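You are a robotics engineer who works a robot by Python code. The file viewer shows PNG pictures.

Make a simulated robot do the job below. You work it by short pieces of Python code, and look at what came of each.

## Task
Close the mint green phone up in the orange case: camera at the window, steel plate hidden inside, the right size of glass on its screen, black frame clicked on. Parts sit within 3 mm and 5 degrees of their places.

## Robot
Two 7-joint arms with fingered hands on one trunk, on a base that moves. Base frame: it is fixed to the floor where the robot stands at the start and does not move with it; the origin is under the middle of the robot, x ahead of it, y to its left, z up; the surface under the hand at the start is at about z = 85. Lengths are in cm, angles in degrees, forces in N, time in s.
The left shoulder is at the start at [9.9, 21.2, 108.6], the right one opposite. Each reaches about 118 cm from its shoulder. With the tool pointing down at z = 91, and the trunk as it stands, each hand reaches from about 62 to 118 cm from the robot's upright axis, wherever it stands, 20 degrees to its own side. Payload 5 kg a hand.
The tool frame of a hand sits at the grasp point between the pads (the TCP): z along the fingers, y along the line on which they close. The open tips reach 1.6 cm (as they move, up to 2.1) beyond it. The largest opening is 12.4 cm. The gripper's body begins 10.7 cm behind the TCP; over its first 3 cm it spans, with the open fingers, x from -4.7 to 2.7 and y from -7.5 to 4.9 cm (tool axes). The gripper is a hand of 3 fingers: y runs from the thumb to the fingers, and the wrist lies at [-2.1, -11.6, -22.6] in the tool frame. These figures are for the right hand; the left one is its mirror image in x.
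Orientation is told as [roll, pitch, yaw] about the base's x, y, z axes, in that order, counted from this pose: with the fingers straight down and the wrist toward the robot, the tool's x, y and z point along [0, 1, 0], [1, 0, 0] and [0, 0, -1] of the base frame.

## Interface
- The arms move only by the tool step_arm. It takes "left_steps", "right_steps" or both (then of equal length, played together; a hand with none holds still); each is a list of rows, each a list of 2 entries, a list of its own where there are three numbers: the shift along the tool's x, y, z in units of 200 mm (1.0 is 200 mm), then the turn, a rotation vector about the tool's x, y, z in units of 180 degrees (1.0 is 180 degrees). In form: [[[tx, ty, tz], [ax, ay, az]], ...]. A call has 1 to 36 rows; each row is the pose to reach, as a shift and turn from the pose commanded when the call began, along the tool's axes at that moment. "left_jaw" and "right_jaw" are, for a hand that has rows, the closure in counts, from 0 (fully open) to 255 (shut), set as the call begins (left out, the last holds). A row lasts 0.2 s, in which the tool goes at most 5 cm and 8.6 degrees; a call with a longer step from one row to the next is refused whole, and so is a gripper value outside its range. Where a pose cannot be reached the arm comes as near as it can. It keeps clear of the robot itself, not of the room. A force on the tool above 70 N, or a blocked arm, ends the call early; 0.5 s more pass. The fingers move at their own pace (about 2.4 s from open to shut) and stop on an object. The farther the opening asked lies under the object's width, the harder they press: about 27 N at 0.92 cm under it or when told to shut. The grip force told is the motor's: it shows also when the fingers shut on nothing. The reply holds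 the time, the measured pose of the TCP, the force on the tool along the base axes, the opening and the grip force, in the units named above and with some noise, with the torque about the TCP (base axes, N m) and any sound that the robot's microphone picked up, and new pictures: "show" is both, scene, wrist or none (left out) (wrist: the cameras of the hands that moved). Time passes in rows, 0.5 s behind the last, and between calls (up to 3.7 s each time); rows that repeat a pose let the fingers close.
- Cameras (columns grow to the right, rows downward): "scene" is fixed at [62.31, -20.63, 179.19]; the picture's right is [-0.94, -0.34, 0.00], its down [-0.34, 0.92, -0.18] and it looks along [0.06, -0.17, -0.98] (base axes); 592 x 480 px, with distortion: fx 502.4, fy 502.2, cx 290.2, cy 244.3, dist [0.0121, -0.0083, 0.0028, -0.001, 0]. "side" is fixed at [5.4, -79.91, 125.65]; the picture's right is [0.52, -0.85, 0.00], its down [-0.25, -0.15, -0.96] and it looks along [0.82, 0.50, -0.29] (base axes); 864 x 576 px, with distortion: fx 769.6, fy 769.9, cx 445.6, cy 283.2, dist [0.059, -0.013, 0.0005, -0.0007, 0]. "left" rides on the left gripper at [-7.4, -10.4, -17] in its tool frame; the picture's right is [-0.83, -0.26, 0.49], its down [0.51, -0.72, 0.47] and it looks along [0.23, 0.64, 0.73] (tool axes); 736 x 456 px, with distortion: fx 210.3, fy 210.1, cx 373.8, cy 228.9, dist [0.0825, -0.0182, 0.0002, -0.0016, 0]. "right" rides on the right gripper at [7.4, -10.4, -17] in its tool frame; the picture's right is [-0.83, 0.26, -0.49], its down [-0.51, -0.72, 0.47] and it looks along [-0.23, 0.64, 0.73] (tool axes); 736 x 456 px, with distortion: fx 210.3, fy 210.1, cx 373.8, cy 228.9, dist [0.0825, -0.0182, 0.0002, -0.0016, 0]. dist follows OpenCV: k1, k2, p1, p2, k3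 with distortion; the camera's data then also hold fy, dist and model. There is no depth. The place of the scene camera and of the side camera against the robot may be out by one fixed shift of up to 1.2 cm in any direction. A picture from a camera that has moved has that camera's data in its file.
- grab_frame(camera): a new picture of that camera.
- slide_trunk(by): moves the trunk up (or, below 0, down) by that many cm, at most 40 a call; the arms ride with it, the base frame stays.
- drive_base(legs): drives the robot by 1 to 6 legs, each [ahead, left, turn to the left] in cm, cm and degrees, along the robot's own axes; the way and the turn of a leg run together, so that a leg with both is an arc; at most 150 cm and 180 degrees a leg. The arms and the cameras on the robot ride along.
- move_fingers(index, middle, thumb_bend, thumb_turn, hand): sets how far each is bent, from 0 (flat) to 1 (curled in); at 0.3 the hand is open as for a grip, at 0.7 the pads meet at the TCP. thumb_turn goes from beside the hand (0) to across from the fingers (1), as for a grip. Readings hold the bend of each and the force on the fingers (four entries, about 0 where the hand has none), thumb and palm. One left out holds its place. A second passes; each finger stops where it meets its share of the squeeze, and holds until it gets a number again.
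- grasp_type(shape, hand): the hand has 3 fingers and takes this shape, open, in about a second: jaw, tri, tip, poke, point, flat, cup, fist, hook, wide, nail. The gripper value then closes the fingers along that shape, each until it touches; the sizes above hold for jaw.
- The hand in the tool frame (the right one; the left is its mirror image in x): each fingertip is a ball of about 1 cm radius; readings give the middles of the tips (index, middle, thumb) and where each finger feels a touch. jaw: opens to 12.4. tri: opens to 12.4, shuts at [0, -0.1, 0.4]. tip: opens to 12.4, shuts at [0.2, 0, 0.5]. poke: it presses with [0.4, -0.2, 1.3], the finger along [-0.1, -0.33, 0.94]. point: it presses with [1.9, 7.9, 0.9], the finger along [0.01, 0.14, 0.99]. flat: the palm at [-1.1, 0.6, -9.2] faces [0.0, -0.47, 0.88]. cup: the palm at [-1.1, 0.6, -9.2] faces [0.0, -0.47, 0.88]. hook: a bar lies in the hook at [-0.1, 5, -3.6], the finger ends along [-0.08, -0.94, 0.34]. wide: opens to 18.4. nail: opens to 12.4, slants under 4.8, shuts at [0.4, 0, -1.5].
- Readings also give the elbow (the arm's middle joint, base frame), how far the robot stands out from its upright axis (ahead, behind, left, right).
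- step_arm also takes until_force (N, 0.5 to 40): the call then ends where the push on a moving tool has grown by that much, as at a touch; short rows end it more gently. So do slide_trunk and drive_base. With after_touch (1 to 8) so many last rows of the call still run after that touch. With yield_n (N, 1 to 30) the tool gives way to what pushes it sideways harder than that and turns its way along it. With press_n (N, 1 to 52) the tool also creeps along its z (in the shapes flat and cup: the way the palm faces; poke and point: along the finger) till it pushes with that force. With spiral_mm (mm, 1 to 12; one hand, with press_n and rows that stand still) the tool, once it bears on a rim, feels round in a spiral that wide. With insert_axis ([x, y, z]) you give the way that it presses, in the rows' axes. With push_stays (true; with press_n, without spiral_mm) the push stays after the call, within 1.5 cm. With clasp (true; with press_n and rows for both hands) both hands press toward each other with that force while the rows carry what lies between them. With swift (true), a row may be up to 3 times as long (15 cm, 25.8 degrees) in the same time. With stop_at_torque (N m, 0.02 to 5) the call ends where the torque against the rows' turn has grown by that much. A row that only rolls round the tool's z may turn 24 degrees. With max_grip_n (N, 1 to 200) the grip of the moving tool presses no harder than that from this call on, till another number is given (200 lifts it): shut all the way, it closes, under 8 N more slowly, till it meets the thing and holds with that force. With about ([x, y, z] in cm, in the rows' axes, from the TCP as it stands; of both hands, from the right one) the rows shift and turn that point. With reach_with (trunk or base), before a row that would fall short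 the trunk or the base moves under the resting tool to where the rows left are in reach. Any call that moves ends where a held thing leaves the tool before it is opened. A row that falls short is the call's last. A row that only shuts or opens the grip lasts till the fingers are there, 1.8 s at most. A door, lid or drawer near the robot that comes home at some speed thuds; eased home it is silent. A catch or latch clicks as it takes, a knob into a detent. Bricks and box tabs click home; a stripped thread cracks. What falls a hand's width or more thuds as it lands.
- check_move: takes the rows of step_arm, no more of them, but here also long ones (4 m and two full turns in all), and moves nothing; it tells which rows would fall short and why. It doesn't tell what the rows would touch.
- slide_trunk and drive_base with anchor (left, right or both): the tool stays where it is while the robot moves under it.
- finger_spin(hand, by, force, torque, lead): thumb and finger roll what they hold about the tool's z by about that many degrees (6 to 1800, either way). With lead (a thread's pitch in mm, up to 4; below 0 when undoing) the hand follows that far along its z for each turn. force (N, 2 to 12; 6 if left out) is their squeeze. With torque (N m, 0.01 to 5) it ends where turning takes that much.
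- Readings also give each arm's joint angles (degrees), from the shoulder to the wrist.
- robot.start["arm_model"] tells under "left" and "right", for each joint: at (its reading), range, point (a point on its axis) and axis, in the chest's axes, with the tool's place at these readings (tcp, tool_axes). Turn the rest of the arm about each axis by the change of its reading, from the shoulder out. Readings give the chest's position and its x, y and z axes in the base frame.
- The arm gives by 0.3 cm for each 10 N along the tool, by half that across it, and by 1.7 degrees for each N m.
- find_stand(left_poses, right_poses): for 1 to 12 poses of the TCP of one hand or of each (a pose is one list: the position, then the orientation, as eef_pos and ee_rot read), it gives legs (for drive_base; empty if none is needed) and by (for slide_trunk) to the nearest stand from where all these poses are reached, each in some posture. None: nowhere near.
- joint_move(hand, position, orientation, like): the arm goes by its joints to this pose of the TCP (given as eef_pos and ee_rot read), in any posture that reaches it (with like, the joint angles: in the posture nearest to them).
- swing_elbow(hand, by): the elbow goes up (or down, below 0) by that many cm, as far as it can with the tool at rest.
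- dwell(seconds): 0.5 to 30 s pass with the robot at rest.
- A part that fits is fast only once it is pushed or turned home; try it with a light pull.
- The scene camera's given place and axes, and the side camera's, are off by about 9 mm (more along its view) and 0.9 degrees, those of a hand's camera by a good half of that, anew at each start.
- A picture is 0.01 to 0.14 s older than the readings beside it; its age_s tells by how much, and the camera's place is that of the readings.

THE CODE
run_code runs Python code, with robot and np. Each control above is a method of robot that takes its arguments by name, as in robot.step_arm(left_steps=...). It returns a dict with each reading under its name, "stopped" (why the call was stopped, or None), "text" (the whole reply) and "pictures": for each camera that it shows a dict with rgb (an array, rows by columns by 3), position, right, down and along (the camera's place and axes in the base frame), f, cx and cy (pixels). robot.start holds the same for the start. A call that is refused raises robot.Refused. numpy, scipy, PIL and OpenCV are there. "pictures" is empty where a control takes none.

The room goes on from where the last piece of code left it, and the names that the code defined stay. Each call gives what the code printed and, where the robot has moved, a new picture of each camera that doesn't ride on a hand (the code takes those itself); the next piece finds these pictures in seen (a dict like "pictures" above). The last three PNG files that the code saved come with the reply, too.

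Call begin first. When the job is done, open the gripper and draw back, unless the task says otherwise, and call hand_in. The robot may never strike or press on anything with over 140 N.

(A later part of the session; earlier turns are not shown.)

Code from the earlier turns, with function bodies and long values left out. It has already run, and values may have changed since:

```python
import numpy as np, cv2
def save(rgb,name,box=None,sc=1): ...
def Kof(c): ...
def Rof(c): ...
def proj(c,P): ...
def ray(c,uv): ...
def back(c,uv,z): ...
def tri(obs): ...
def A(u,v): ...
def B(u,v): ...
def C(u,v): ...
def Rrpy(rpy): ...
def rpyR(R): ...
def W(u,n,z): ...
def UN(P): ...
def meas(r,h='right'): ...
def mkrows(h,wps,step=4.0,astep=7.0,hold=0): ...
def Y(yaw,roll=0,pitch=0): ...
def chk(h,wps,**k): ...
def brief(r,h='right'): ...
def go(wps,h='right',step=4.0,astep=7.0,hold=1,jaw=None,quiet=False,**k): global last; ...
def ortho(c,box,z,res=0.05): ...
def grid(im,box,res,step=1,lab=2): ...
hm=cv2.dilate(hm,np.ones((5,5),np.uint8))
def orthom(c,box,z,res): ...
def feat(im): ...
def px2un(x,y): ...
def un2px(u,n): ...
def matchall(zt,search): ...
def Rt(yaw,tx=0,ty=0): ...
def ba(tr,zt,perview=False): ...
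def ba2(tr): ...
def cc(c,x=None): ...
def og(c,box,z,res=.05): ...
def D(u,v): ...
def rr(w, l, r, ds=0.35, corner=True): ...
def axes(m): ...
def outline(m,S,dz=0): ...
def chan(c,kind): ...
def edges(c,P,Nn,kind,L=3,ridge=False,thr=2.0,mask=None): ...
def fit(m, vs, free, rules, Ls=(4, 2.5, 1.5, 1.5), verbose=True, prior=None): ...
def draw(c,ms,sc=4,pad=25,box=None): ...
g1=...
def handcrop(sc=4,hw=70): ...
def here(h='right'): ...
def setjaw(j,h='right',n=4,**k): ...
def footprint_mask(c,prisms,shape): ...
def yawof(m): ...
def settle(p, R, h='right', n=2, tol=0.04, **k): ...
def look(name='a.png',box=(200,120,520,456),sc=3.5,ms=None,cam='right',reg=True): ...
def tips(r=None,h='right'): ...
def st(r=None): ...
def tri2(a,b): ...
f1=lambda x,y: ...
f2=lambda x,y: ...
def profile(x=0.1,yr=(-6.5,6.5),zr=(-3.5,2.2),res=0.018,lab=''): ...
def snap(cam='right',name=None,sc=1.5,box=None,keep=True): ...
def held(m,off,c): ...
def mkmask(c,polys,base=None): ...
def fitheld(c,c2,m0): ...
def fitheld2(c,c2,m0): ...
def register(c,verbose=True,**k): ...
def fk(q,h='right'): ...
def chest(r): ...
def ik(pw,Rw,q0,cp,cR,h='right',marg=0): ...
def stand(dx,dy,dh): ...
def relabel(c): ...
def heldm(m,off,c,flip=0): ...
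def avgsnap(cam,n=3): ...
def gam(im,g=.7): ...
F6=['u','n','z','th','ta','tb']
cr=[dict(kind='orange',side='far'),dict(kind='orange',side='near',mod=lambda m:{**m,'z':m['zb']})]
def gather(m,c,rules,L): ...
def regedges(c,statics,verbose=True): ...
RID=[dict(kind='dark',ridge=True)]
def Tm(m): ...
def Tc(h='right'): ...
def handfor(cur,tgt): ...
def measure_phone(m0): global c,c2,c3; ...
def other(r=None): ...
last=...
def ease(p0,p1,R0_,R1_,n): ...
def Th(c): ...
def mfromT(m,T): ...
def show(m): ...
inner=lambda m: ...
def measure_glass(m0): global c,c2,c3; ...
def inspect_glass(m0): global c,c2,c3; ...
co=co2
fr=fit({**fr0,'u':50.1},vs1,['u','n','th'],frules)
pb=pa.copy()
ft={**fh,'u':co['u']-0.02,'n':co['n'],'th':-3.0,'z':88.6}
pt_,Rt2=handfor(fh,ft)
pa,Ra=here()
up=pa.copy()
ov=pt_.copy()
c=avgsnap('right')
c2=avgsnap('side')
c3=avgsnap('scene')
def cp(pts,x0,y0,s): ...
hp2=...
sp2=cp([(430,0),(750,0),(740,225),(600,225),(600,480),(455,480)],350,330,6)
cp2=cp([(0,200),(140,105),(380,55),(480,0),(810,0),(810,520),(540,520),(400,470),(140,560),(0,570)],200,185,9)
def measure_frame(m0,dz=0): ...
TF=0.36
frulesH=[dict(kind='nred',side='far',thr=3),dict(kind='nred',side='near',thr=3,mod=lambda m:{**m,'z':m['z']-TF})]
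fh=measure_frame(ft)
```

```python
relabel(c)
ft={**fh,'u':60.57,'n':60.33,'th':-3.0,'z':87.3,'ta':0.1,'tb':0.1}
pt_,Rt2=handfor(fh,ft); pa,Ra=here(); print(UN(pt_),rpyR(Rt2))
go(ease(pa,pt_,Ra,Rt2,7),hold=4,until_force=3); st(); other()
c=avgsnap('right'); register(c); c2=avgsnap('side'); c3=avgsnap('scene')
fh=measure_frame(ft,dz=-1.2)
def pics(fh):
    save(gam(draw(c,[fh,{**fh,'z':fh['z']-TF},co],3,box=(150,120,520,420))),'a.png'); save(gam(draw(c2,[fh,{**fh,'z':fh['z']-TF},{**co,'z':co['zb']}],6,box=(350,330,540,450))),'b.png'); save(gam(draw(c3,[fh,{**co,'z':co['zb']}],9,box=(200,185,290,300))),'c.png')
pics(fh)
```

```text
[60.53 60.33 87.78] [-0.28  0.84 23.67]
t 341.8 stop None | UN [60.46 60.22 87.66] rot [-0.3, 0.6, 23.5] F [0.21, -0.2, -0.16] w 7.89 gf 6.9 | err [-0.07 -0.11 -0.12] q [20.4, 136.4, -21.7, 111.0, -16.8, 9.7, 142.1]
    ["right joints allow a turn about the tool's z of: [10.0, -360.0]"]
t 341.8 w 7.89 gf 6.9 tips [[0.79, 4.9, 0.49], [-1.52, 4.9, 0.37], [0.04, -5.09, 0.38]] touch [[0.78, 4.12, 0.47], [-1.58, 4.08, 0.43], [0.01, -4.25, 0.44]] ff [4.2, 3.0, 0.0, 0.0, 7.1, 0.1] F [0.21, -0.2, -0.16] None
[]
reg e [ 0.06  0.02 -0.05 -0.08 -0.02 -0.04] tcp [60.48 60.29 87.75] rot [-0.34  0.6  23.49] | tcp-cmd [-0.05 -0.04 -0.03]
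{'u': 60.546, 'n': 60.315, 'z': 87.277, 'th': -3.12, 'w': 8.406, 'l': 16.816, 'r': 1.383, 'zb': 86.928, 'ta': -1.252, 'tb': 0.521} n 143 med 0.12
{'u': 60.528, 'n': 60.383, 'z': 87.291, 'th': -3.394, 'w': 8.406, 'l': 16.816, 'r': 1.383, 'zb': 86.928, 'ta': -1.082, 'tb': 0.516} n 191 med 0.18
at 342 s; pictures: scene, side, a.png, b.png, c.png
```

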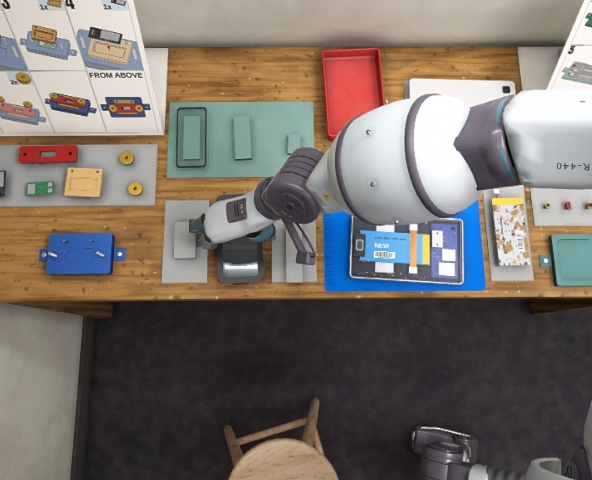

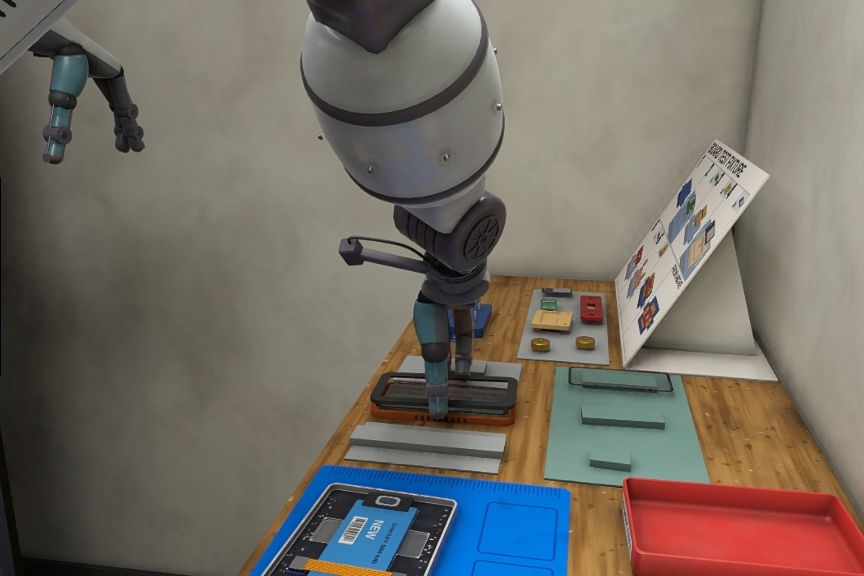

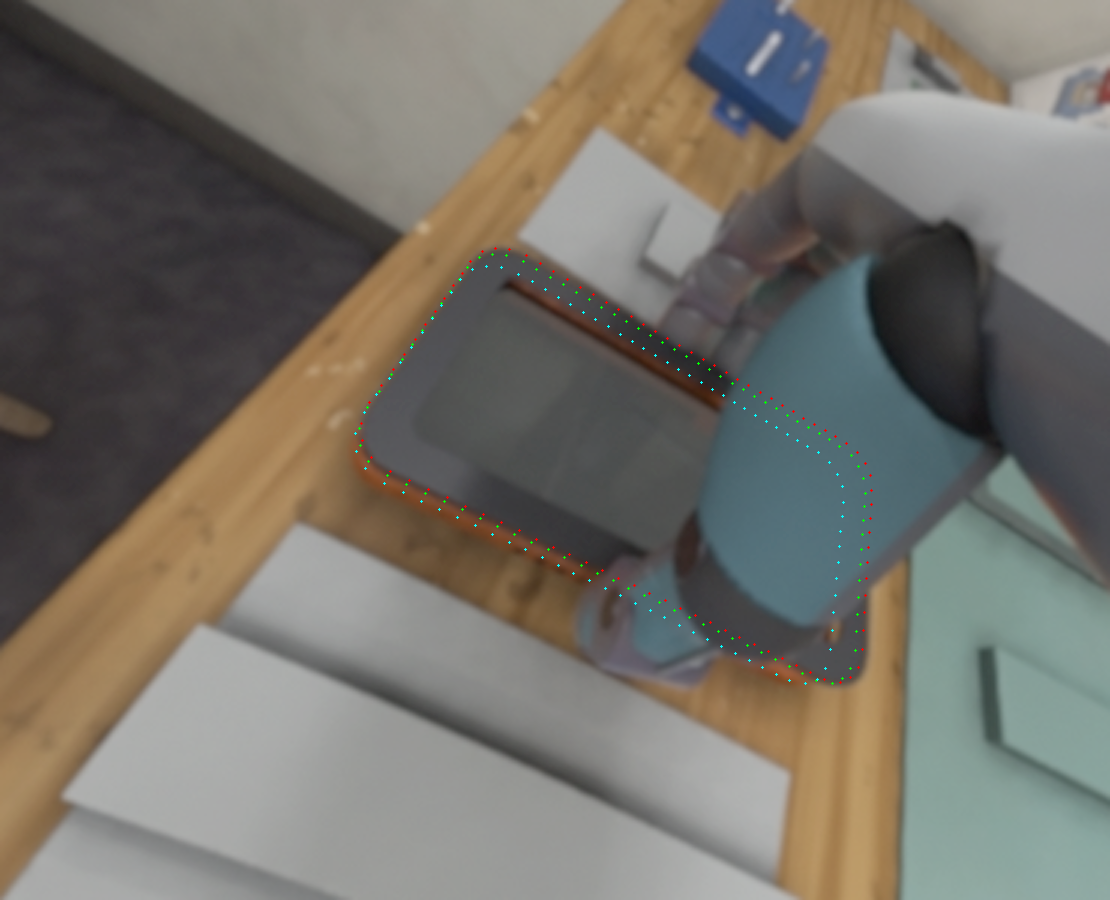

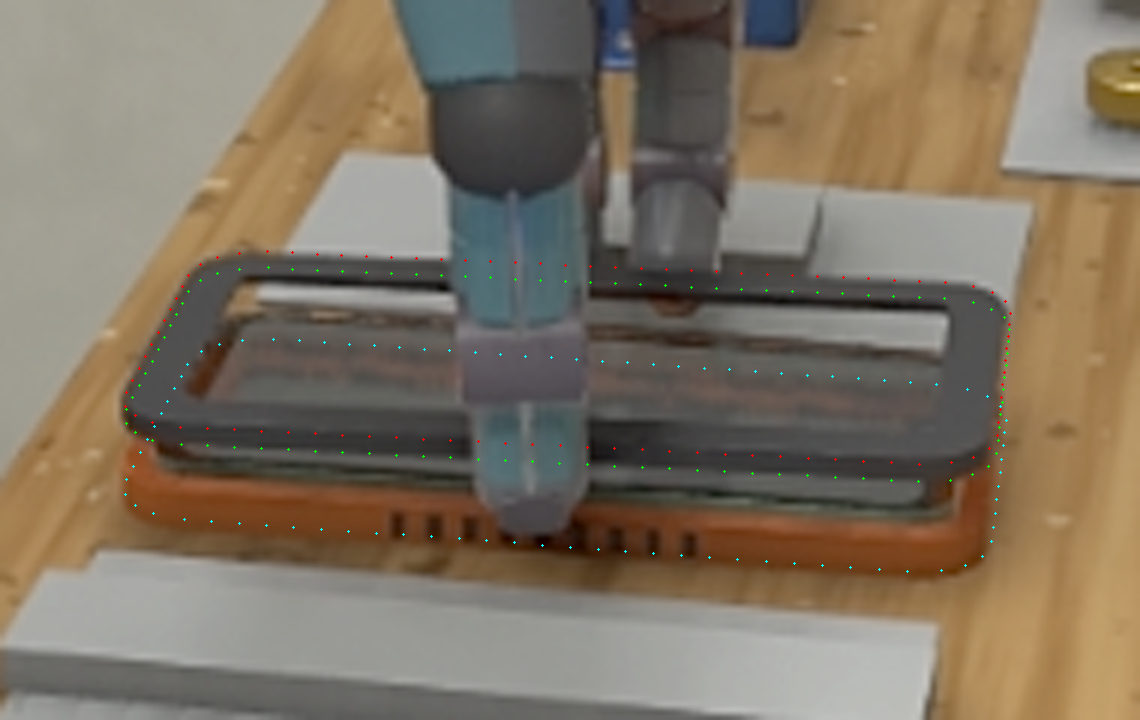

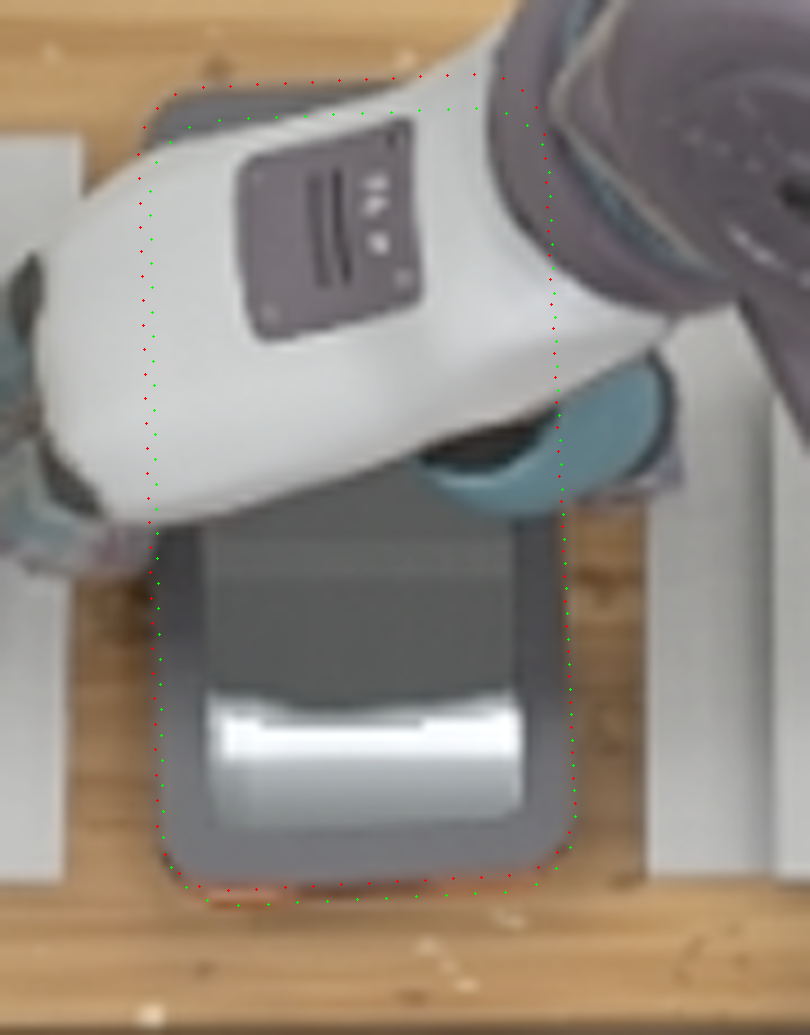

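```python
relabel(c)
fh={**fh,'u':60.54,'n':60.33,'th':-3.2,'ta':-1.15}
ft={**fh,'u':60.57,'n':60.33,'th':-3.05,'z':86.65,'ta':-0.1,'tb':0.3}
pt_,Rt2=handfor(fh,ft); pa,Ra=here(); print(UN(pt_),rpyR(Rt2))
go(ease(pa,pt_,Ra,Rt2,7),hold=4,until_force=2.5); st(); other(); print(tips())
c=avgsnap('right'); register(c); c2=avgsnap('side'); c3=avgsnap('scene')
fh=measure_frame(ft,dz=-1.9)
pics(fh)
```

```text
[60.52 60.3  87.11] [ 0.71  0.81 23.36]
t 344.2 stop None | UN [60.38 60.39 87.07] rot [0.5, 1.0, 23.6] F [0.0, -0.15, -0.03] w 7.89 gf 7.3 | err [-0.14  0.09 -0.04] q [19.7, 135.5, -21.2, 110.2, -16.5, 10.6, 141.8]
    ["right joints allow a turn about the tool's z of: [10.0, -360.0]"]
t 344.2 w 7.89 gf 7.3 tips [[0.79, 4.9, 0.49], [-1.52, 4.9, 0.37], [0.04, -5.09, 0.38]] touch [[0.8, 4.07, 0.52], [-1.54, 4.02, 0.38], [0.0, -4.33, 0.39]] ff [4.1, 3.0, 0.0, 0.0, 7.0, 0.0] F [0.0, -0.15, -0.03] None
[]
[[65.22 59.31 86.5 ]
 [65.35 61.62 86.6 ]
 [55.29 60.65 86.78]]
reg e [ 0.08  0.07 -0.05  0.01 -0.03  0.04] tcp [60.55 60.32 87.06] rot [ 0.58  0.93 23.48] | tcp-cmd [ 0.03  0.01 -0.05]
{'u': 60.543, 'n': 60.303, 'z': 86.557, 'th': -2.559, 'w': 8.406, 'l': 16.816, 'r': 1.383, 'zb': 86.928, 'ta': -0.54, 'tb': 1.457} n 139 med 0.15
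{'u': 60.627, 'n': 60.321, 'z': 86.515, 'th': -3.201, 'w': 8.406, 'l': 16.816, 'r': 1.383, 'zb': 86.928, 'ta': -0.308, 'tb': 1.351} n 198 med 0.26
at 344 s; pictures: scene, side, a.png, b.png, c.png
```

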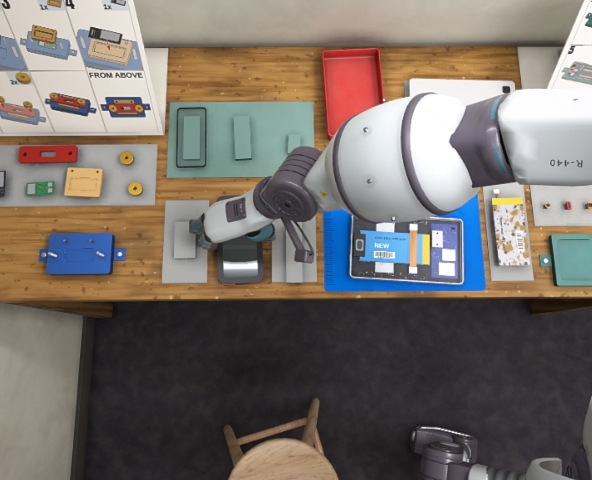

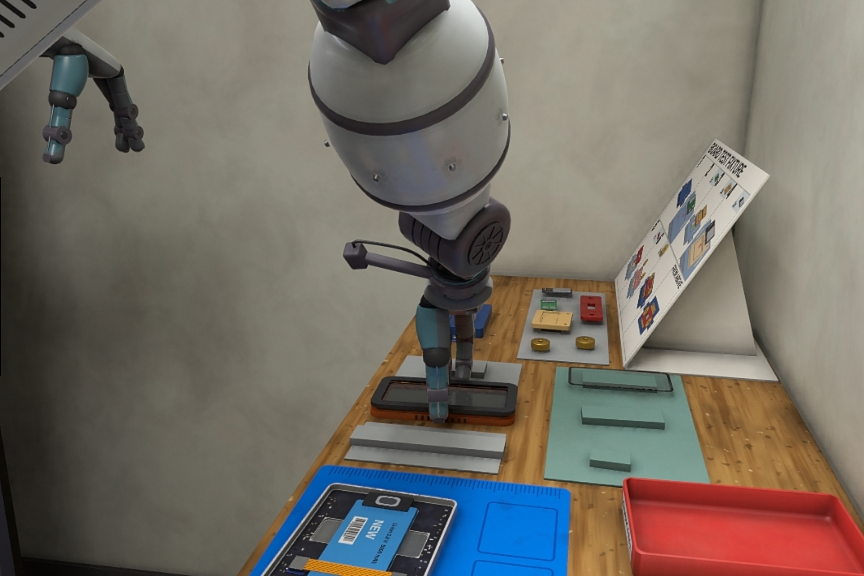

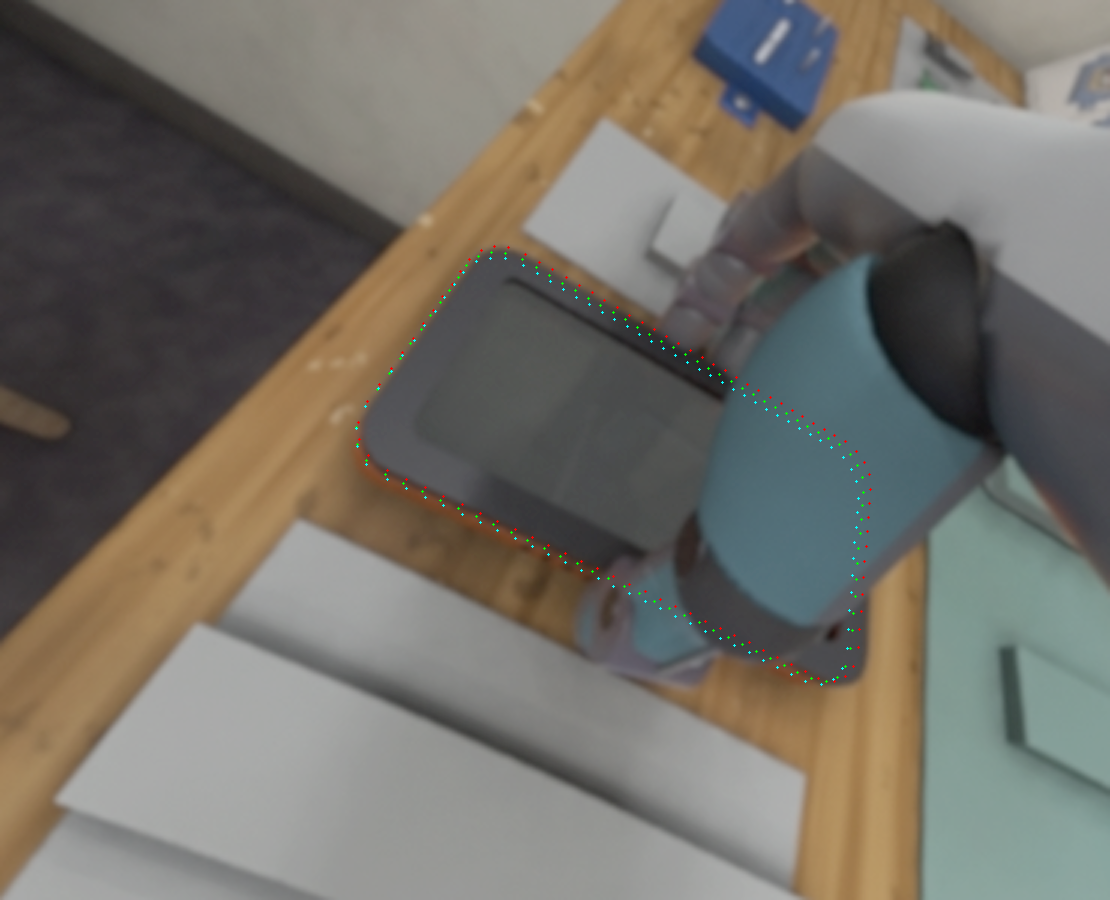

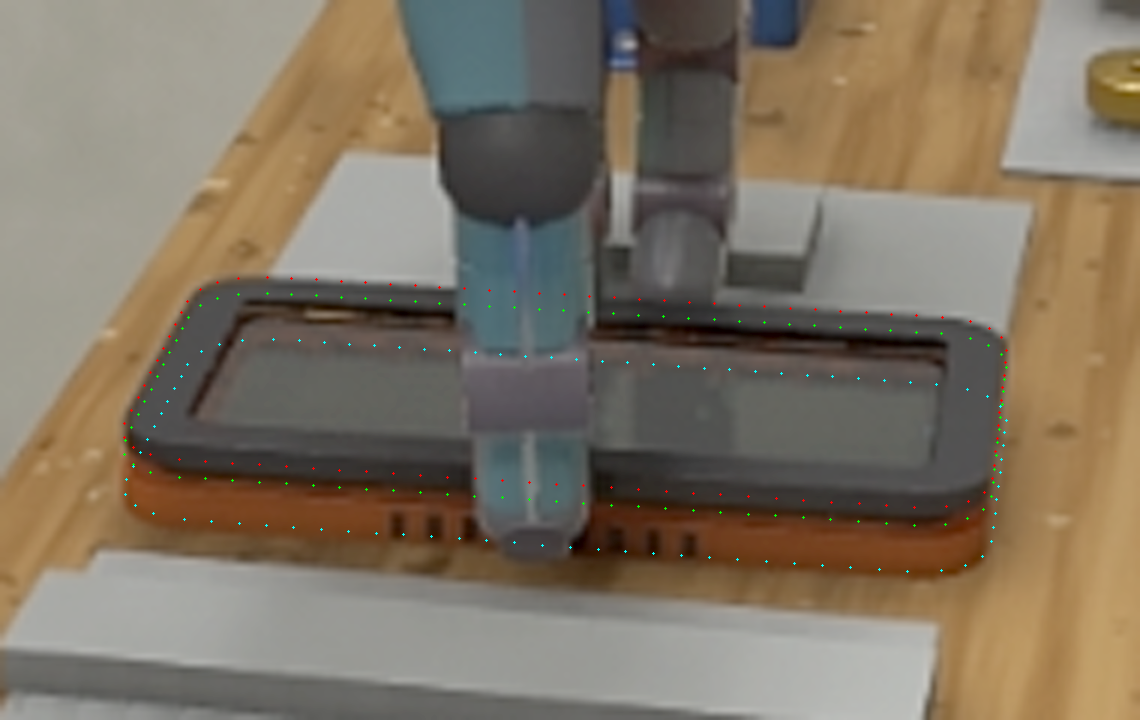

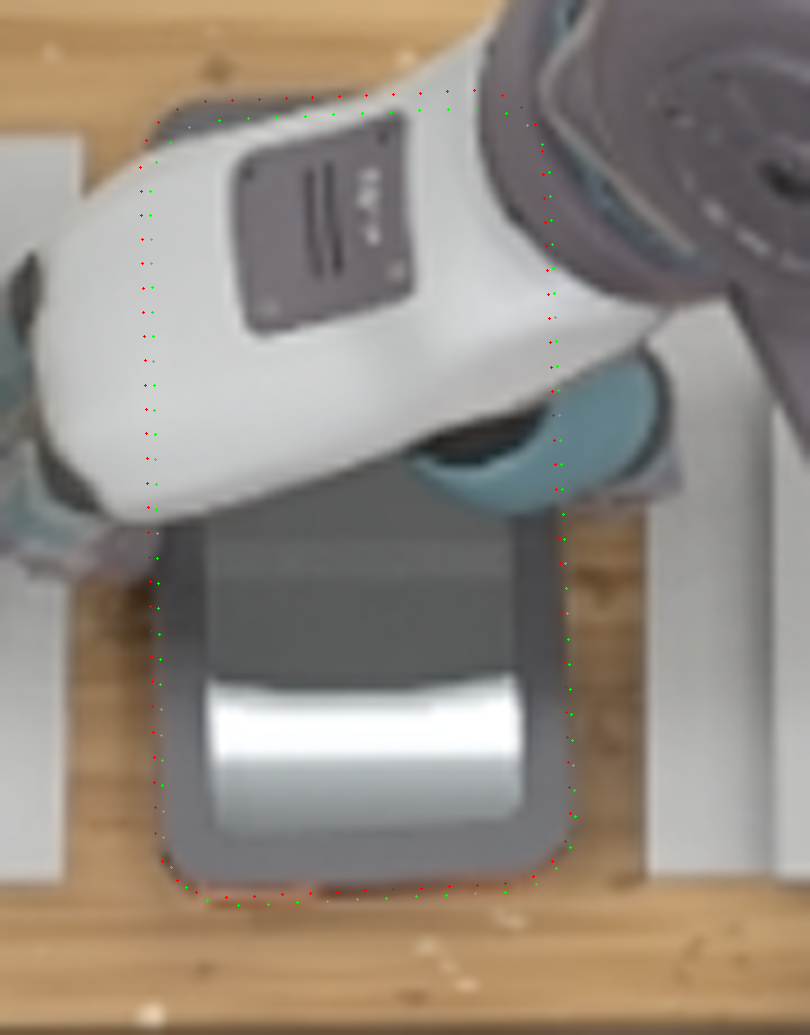

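```python
pa,Ra=here()
pb=pa.copy(); pb[2]-=0.55
go([(pa+(pb-pa)*i/11,Ra) for i in range(1,12)],hold=3,until_force=2.0); st(); other(); print(tips()); print(last['text'])
c=avgsnap('right'); register(c); c2=avgsnap('side'); c3=avgsnap('scene')
fh=measure_frame({**ft,'z':86.35},dz=-2.2)
pics(fh)
```

```text
t 345.8 stop stopped in row 6 (right hand): the force on the tool changed by as much as was asked; the commanded pose now lies on the row's line, as far along as the tool got | UN [60.55 60.28 86.97] rot [0.5, 0.9, 23.6] F [0.6, -0.1, 0.6] w 7.9 gf 7.0 | err [ 0.04 -0.03  0.41] q [19.6, 135.4, -21.2, 110.2, -16.5, 10.4, 141.7]
    ["right joints allow a turn about the tool's z of: [10.0, -360.0]", "stopped in row 6 (right hand): the force on the tool changed by as much as was asked; the commanded pose now lies on the row's line, as far along as the tool got"]
t 345.8 w 7.9 gf 7.0 tips [[0.79, 4.9, 0.49], [-1.52, 4.9, 0.37], [0.04, -5.09, 0.38]] touch [[0.78, 4.11, 0.49], [-1.46, 4.17, 0.47], [0.1, -4.31, 0.34]] ff [4.2, 3.1, 0.0, 0.0, 7.2, 0.0] F None stopped in row 6 (right hand): the force on the tool changed by as much as was asked; the commanded pose now lies on the row's line, as far along as the tool got
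["stopped in row 6 (right hand): the force on the tool changed by as much as was asked; the commanded pose now lies on the row's line, as far along as the tool got"]
[[65.39 59.19 86.41]
 [65.53 61.5  86.51]
 [55.46 60.53 86.67]]
time_s: 345.8
left_eef_pos: [70.34, 14.3, 112.93]
left_ee_rot: [0.0, 0.0, 14.8]
left_force: [0.0, 0.8, 0.2]
left_moment: [-0.01, 0.01, 0.02]
left_grip_width: 12.34
left_gripper_force: 0.0
left_shape: jaw
left_bend: [0.3, 0.3, 0.3, 0.97]
left_finger forces: [0.1, 0.1, 0.0, 0.0, 0.0, 0.0]
left_fingertips: [[-0.88, 7.12, 0.43], [1.64, 7.09, 0.52], [-0.07, -7.24, 0.19]]
left_joint angles: [126.5, 19.6, -55.7, 105.3, 58.9, -115.1, 67.9]
left_elbow: [45.45, 47.79, 110.94]
right_eef_pos: [77.64, -35.66, 86.97]
right_ee_rot: [0.5, 0.9, 23.6]
right_force: [0.6, -0.1, 0.6]
right_moment: [-0.02, -0.04, -0.04]
right_grip_width: 7.9
right_gripper_force: 7.0
right_shape: jaw
right_bend: [0.45, 0.45, 0.44, 0.99]
right_finger forces: [4.2, 3.1, 0.0, 0.0, 7.2, 0.0]
right_fingertips: [[0.79, 4.9, 0.49], [-1.52, 4.9, 0.37], [0.04, -5.09, 0.38]]
right_touch: [[0.78, 4.11, 0.49], [-1.46, 4.17, 0.47], [0.1, -4.31, 0.34]]
right_joint angles: [19.6, 135.4, -21.2, 110.2, -16.5, 10.4, 141.7]
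right_elbow: [36.04, -47.86, 139.7]
right joints allow a turn about the tool's z of: [10.0, -360.0]
trunk travel left (down, up): [-27.5, 28.8]
robot x, y, heading: [0.0, -0.07, 14.9]
stands out: [81.3, 29.7, 43.0, 68.3]
chest position: [7.99, 2.0, 109.9]
chest axes: [[0.7809, 0.206, -0.5898], [-0.2551, 0.9669, 0.0], [0.5702, 0.1505, 0.8076]]
stopped in row 6 (right hand): the force on the tool changed by as much as was asked; the commanded pose now lies on the row's line, as far along as the tool got
reg e [ 0.13 -0.03 -0.01 -0.09 -0.04  0.03] tcp [60.55 60.32 86.94] rot [ 0.62  0.92 23.5 ] | tcp-cmd [ 0.    0.04 -0.03]
{'u': 60.524, 'n': 60.303, 'z': 86.39, 'th': -2.765, 'w': 8.406, 'l': 16.816, 'r': 1.383, 'zb': 86.928, 'ta': -0.422, 'tb': 2.257} n 146 med 0.2
{'u': 60.565, 'n': 60.352, 'z': 86.522, 'th': -3.223, 'w': 8.406, 'l': 16.816, 'r': 1.383, 'zb': 86.928, 'ta': -0.331, 'tb': 0.168} n 200 med 0.21
at 346 s; pictures: scene, side, a.png, b.png, c.png
```

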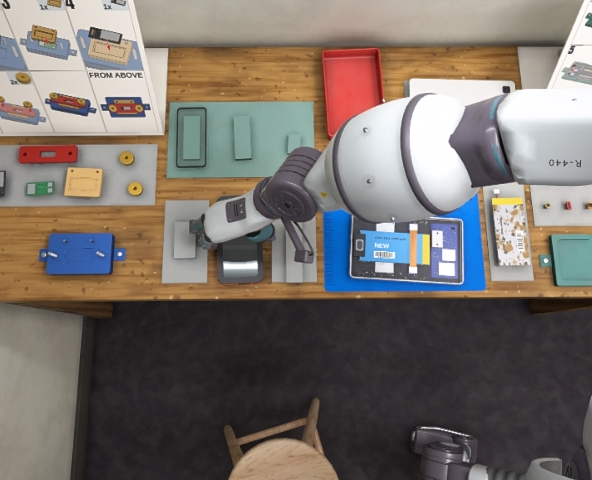

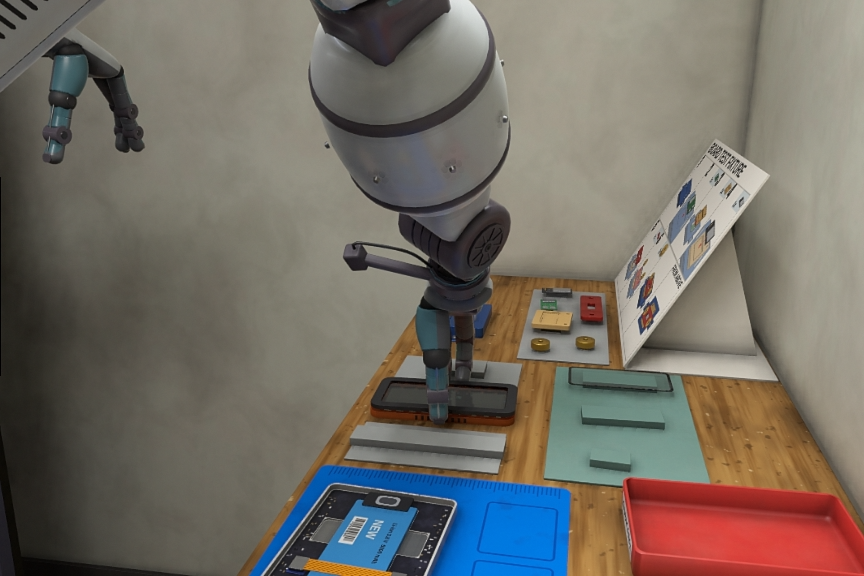

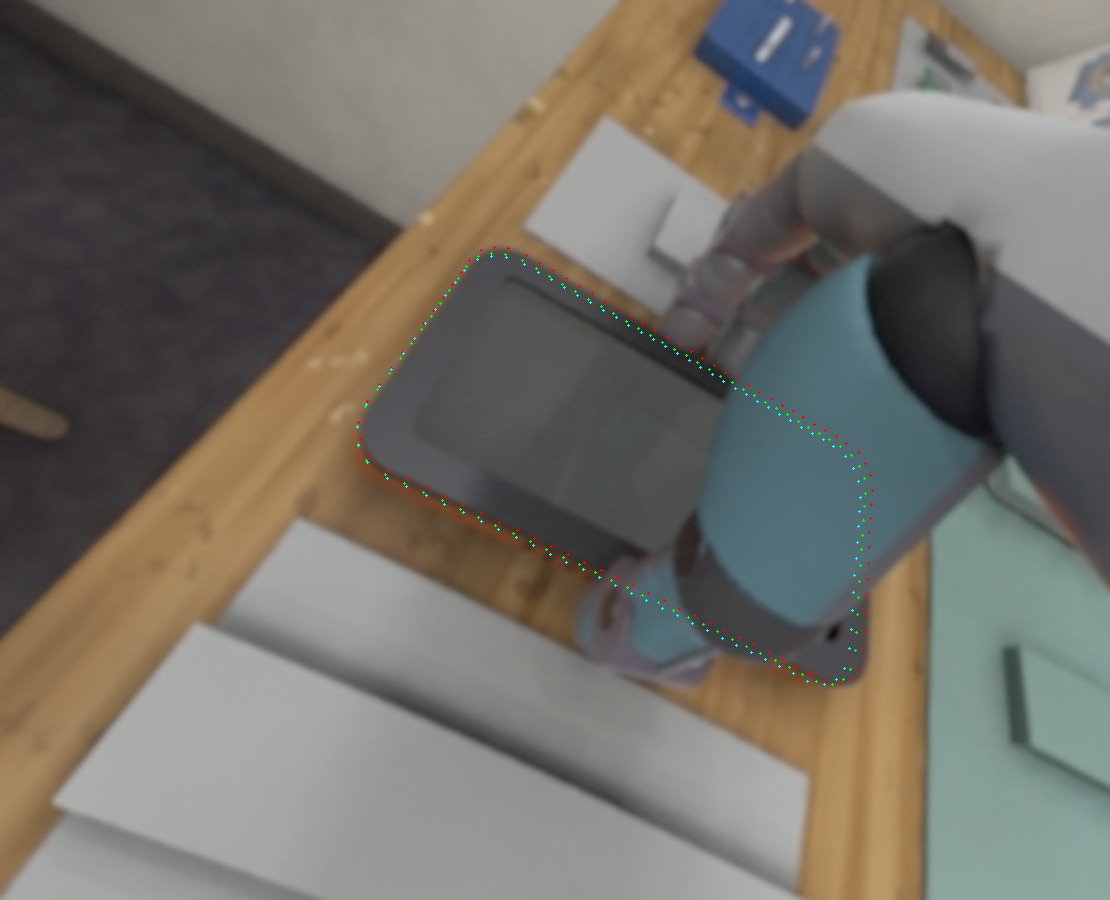

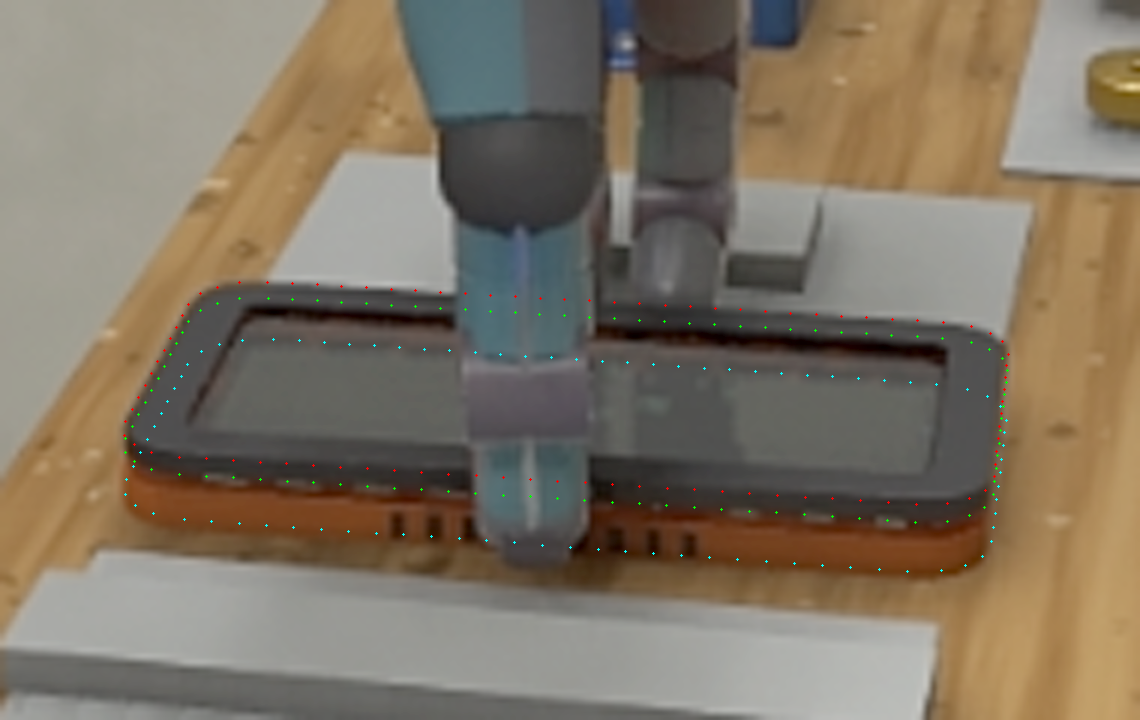

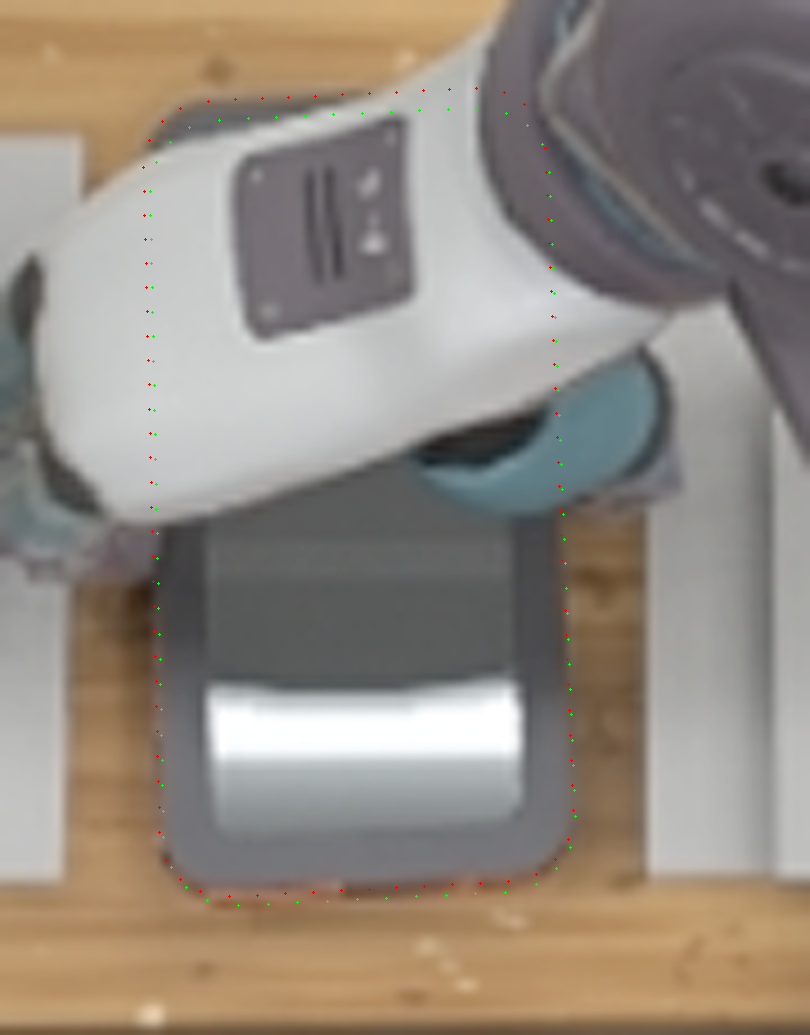

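```python
r=setjaw(74,n=7); other(); st()
pa,Ra=here(); pb=pa.copy(); pb[2]=90.0
go(ease(pa,pb,Ra,Y(23.2),7),hold=2); st(); other()
pa,Ra=here()
go(ease(pa,W(64,74,95),Ra,Y(28),10),hold=4); other()
c=avgsnap('right'); register(c); c2=avgsnap('side'); c3=avgsnap('scene')
def plain(c,box,sc): 
    x0,y0,x1,y1=box; return gam(cv2.resize(c['rgb'][y0:y1,x0:x1],None,fx=sc,fy=sc,interpolation=cv2.INTER_CUBIC))
save(plain(c,(200,140,440,380),4),'a.png'); save(plain(c2,(355,350,535,440),7),'b.png'); save(plain(c3,(200,185,290,300),9),'c.png')
rest0=(c,c2,c3)
```

```text
74 w 8.69 gf 0.0 [[0.84, 5.39, 0.56], [-1.48, 5.22, 0.43], [-0.03, -5.48, 0.33]] [0.42, 0.42, 0.42, 0.99] [0.0, 0.0, 0.0, 0.1, 0.0, 0.0] None
[]
t 348.4 w 8.69 gf 0.0 tips [[0.84, 5.39, 0.56], [-1.48, 5.22, 0.43], [-0.03, -5.48, 0.33]] touch None ff [0.0, 0.0, 0.0, 0.1, 0.0, 0.0] F [-0.08, 0.06, 0.18] None
t 350.6 stop None | UN [60.42 60.2  89.92] rot [0.0, 0.0, 22.9] F [-0.27, 0.04, 0.0] w 8.69 gf 0.1 | err [-0.13 -0.08 -0.08] q [22.6, 137.3, -22.2, 111.0, -15.3, 11.3, 141.9]
    ["right joints allow a turn about the tool's z of: [10.0, -360.0]"]
t 350.6 w 8.69 gf 0.1 tips [[0.84, 5.39, 0.56], [-1.48, 5.22, 0.43], [-0.03, -5.48, 0.33]] touch None ff [0.0, 0.0, 0.1, 0.0, 0.0, 0.1] F [-0.27, 0.04, 0.0] None
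[]
t 353.5 stop None | UN [63.96 73.98 94.82] rot [-0.1, 0.1, 27.9] F [-0.25, -0.21, 0.01] w 8.69 gf 0.1 | err [-0.04 -0.02 -0.18] q [20.0, 127.5, -16.2, 86.4, -17.3, 33.6, 132.3]
    ["right joints allow a turn about the tool's z of: [30.0, -340.0]"]
[]
reg e [ 0.05 -0.06 -0.2  -0.09 -0.02 -0.04] tcp [63.98 74.03 94.9 ] rot [ 0.06  0.17 27.82] | tcp-cmd [-0.02  0.03 -0.1 ]
at 354 s; pictures: scene, side, a.png, b.png, c.png
```

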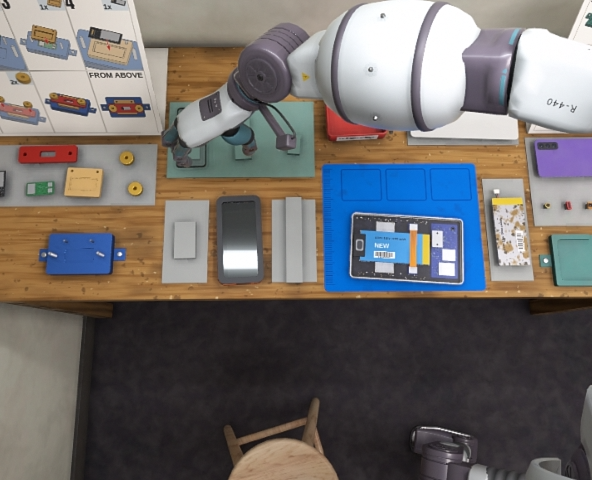

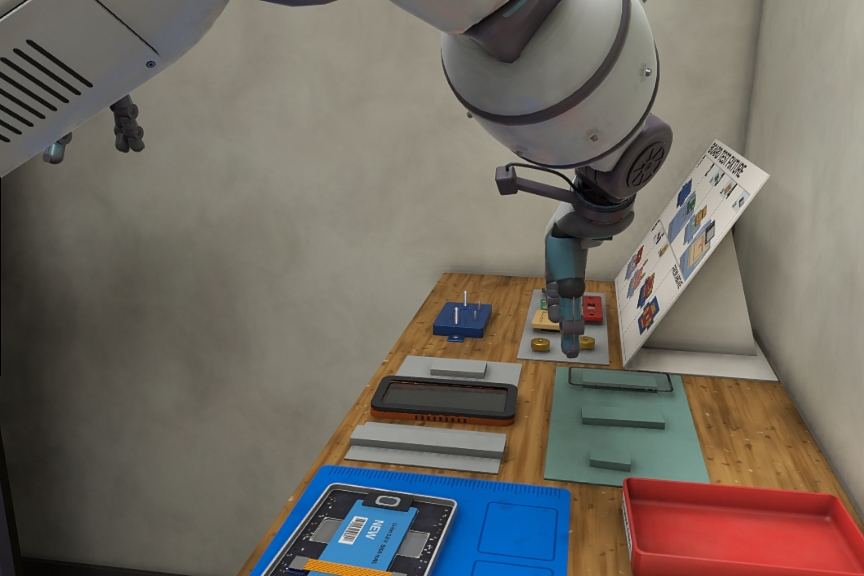

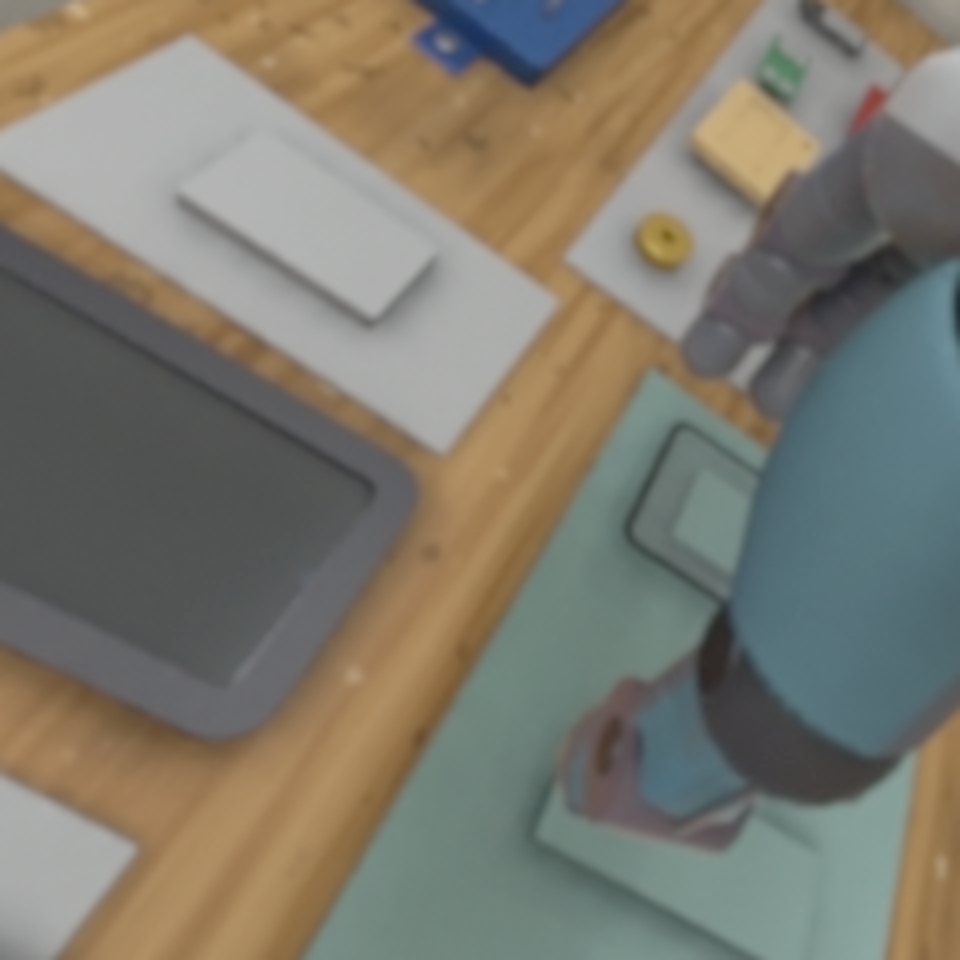

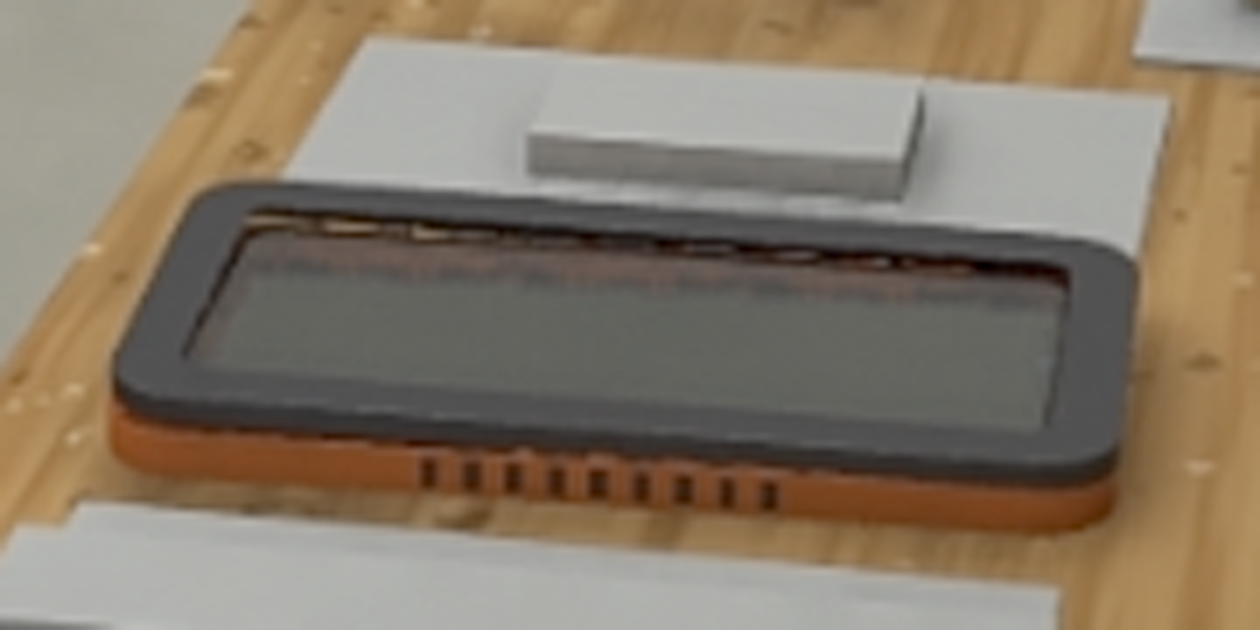

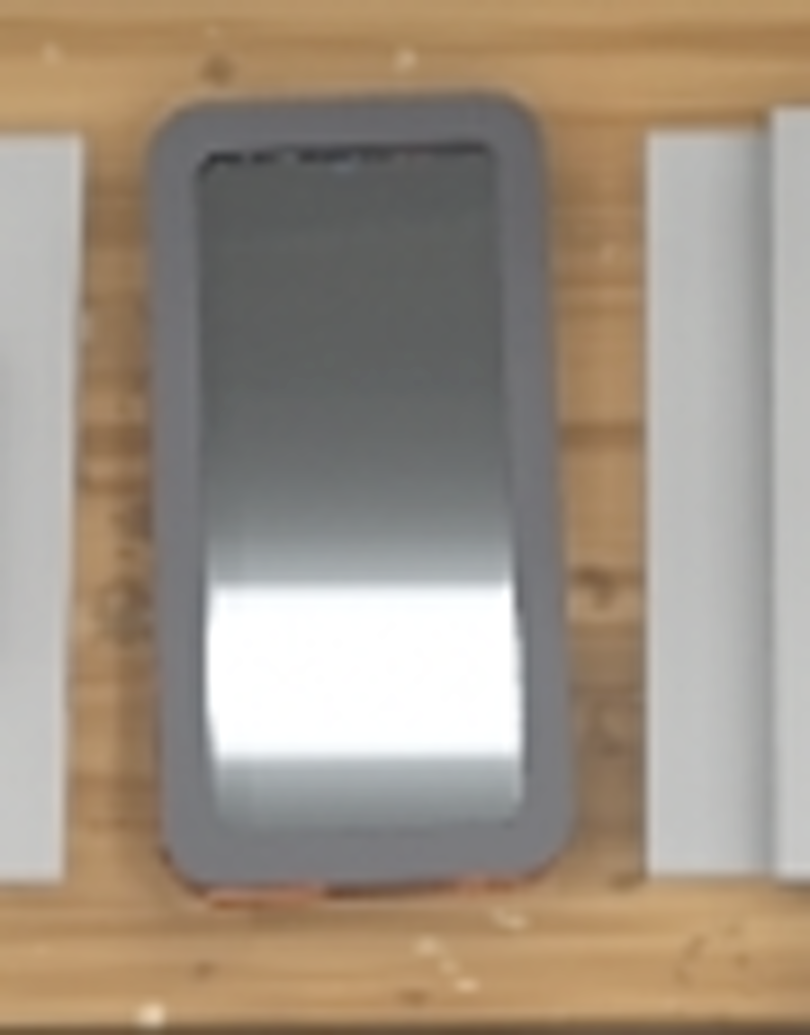

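```python
frI=lambda m:{**m,'w':6.4,'l':14.6,'r':0.45}
frulesS=[dict(kind='nred',side='far',thr=3),dict(kind='nred',side='near',thr=3,mod=lambda m:{**m,'z':m['z']-TF})]
fs=fit({**fh,'ta':0,'tb':0},[c,c2,c3],F6,frulesS,Ls=(2.5,1.5,1.5))
fit({**fh,'ta':0,'tb':0},[c2,c3],F6,frulesS,Ls=(2.5,1.5,1.5))
fit({**fh,'ta':0,'tb':0,'z':86.5},[c3],['u','n','th'],frulesS,Ls=(2.5,1.5,1.5))
save(gam(draw(c,[fs,{**fs,'z':fs['z']-TF},frI(fs)],5,box=(110,160,330,350))),'a.png'); save(gam(draw(c2,[fs,{**fs,'z':fs['z']-TF},frI(fs),co],8,box=(360,365,530,435))),'b.png'); save(gam(draw(c3,[fs,frI(fs),{**co,'z':co['zb']}],9,box=(200,185,290,300))),'c.png')
```

```text
{'u': 60.449, 'n': 60.342, 'z': 86.479, 'th': -3.329, 'w': 8.406, 'l': 16.816, 'r': 1.383, 'zb': 86.928, 'ta': 0.305, 'tb': 3.053} n 328 med 0.26
{'u': 60.544, 'n': 60.335, 'z': 86.429, 'th': -3.106, 'w': 8.406, 'l': 16.816, 'r': 1.383, 'zb': 86.928, 'ta': 0.118, 'tb': 3.049} n 233 med 0.19
{'u': 60.608, 'n': 60.337, 'z': 86.5, 'th': -2.554, 'w': 8.406, 'l': 16.816, 'r': 1.383, 'zb': 86.928, 'ta': 0.0, 'tb': 0.0} n 109 med 0.29
at 354 s; pictures: a.png, b.png, c.png
```

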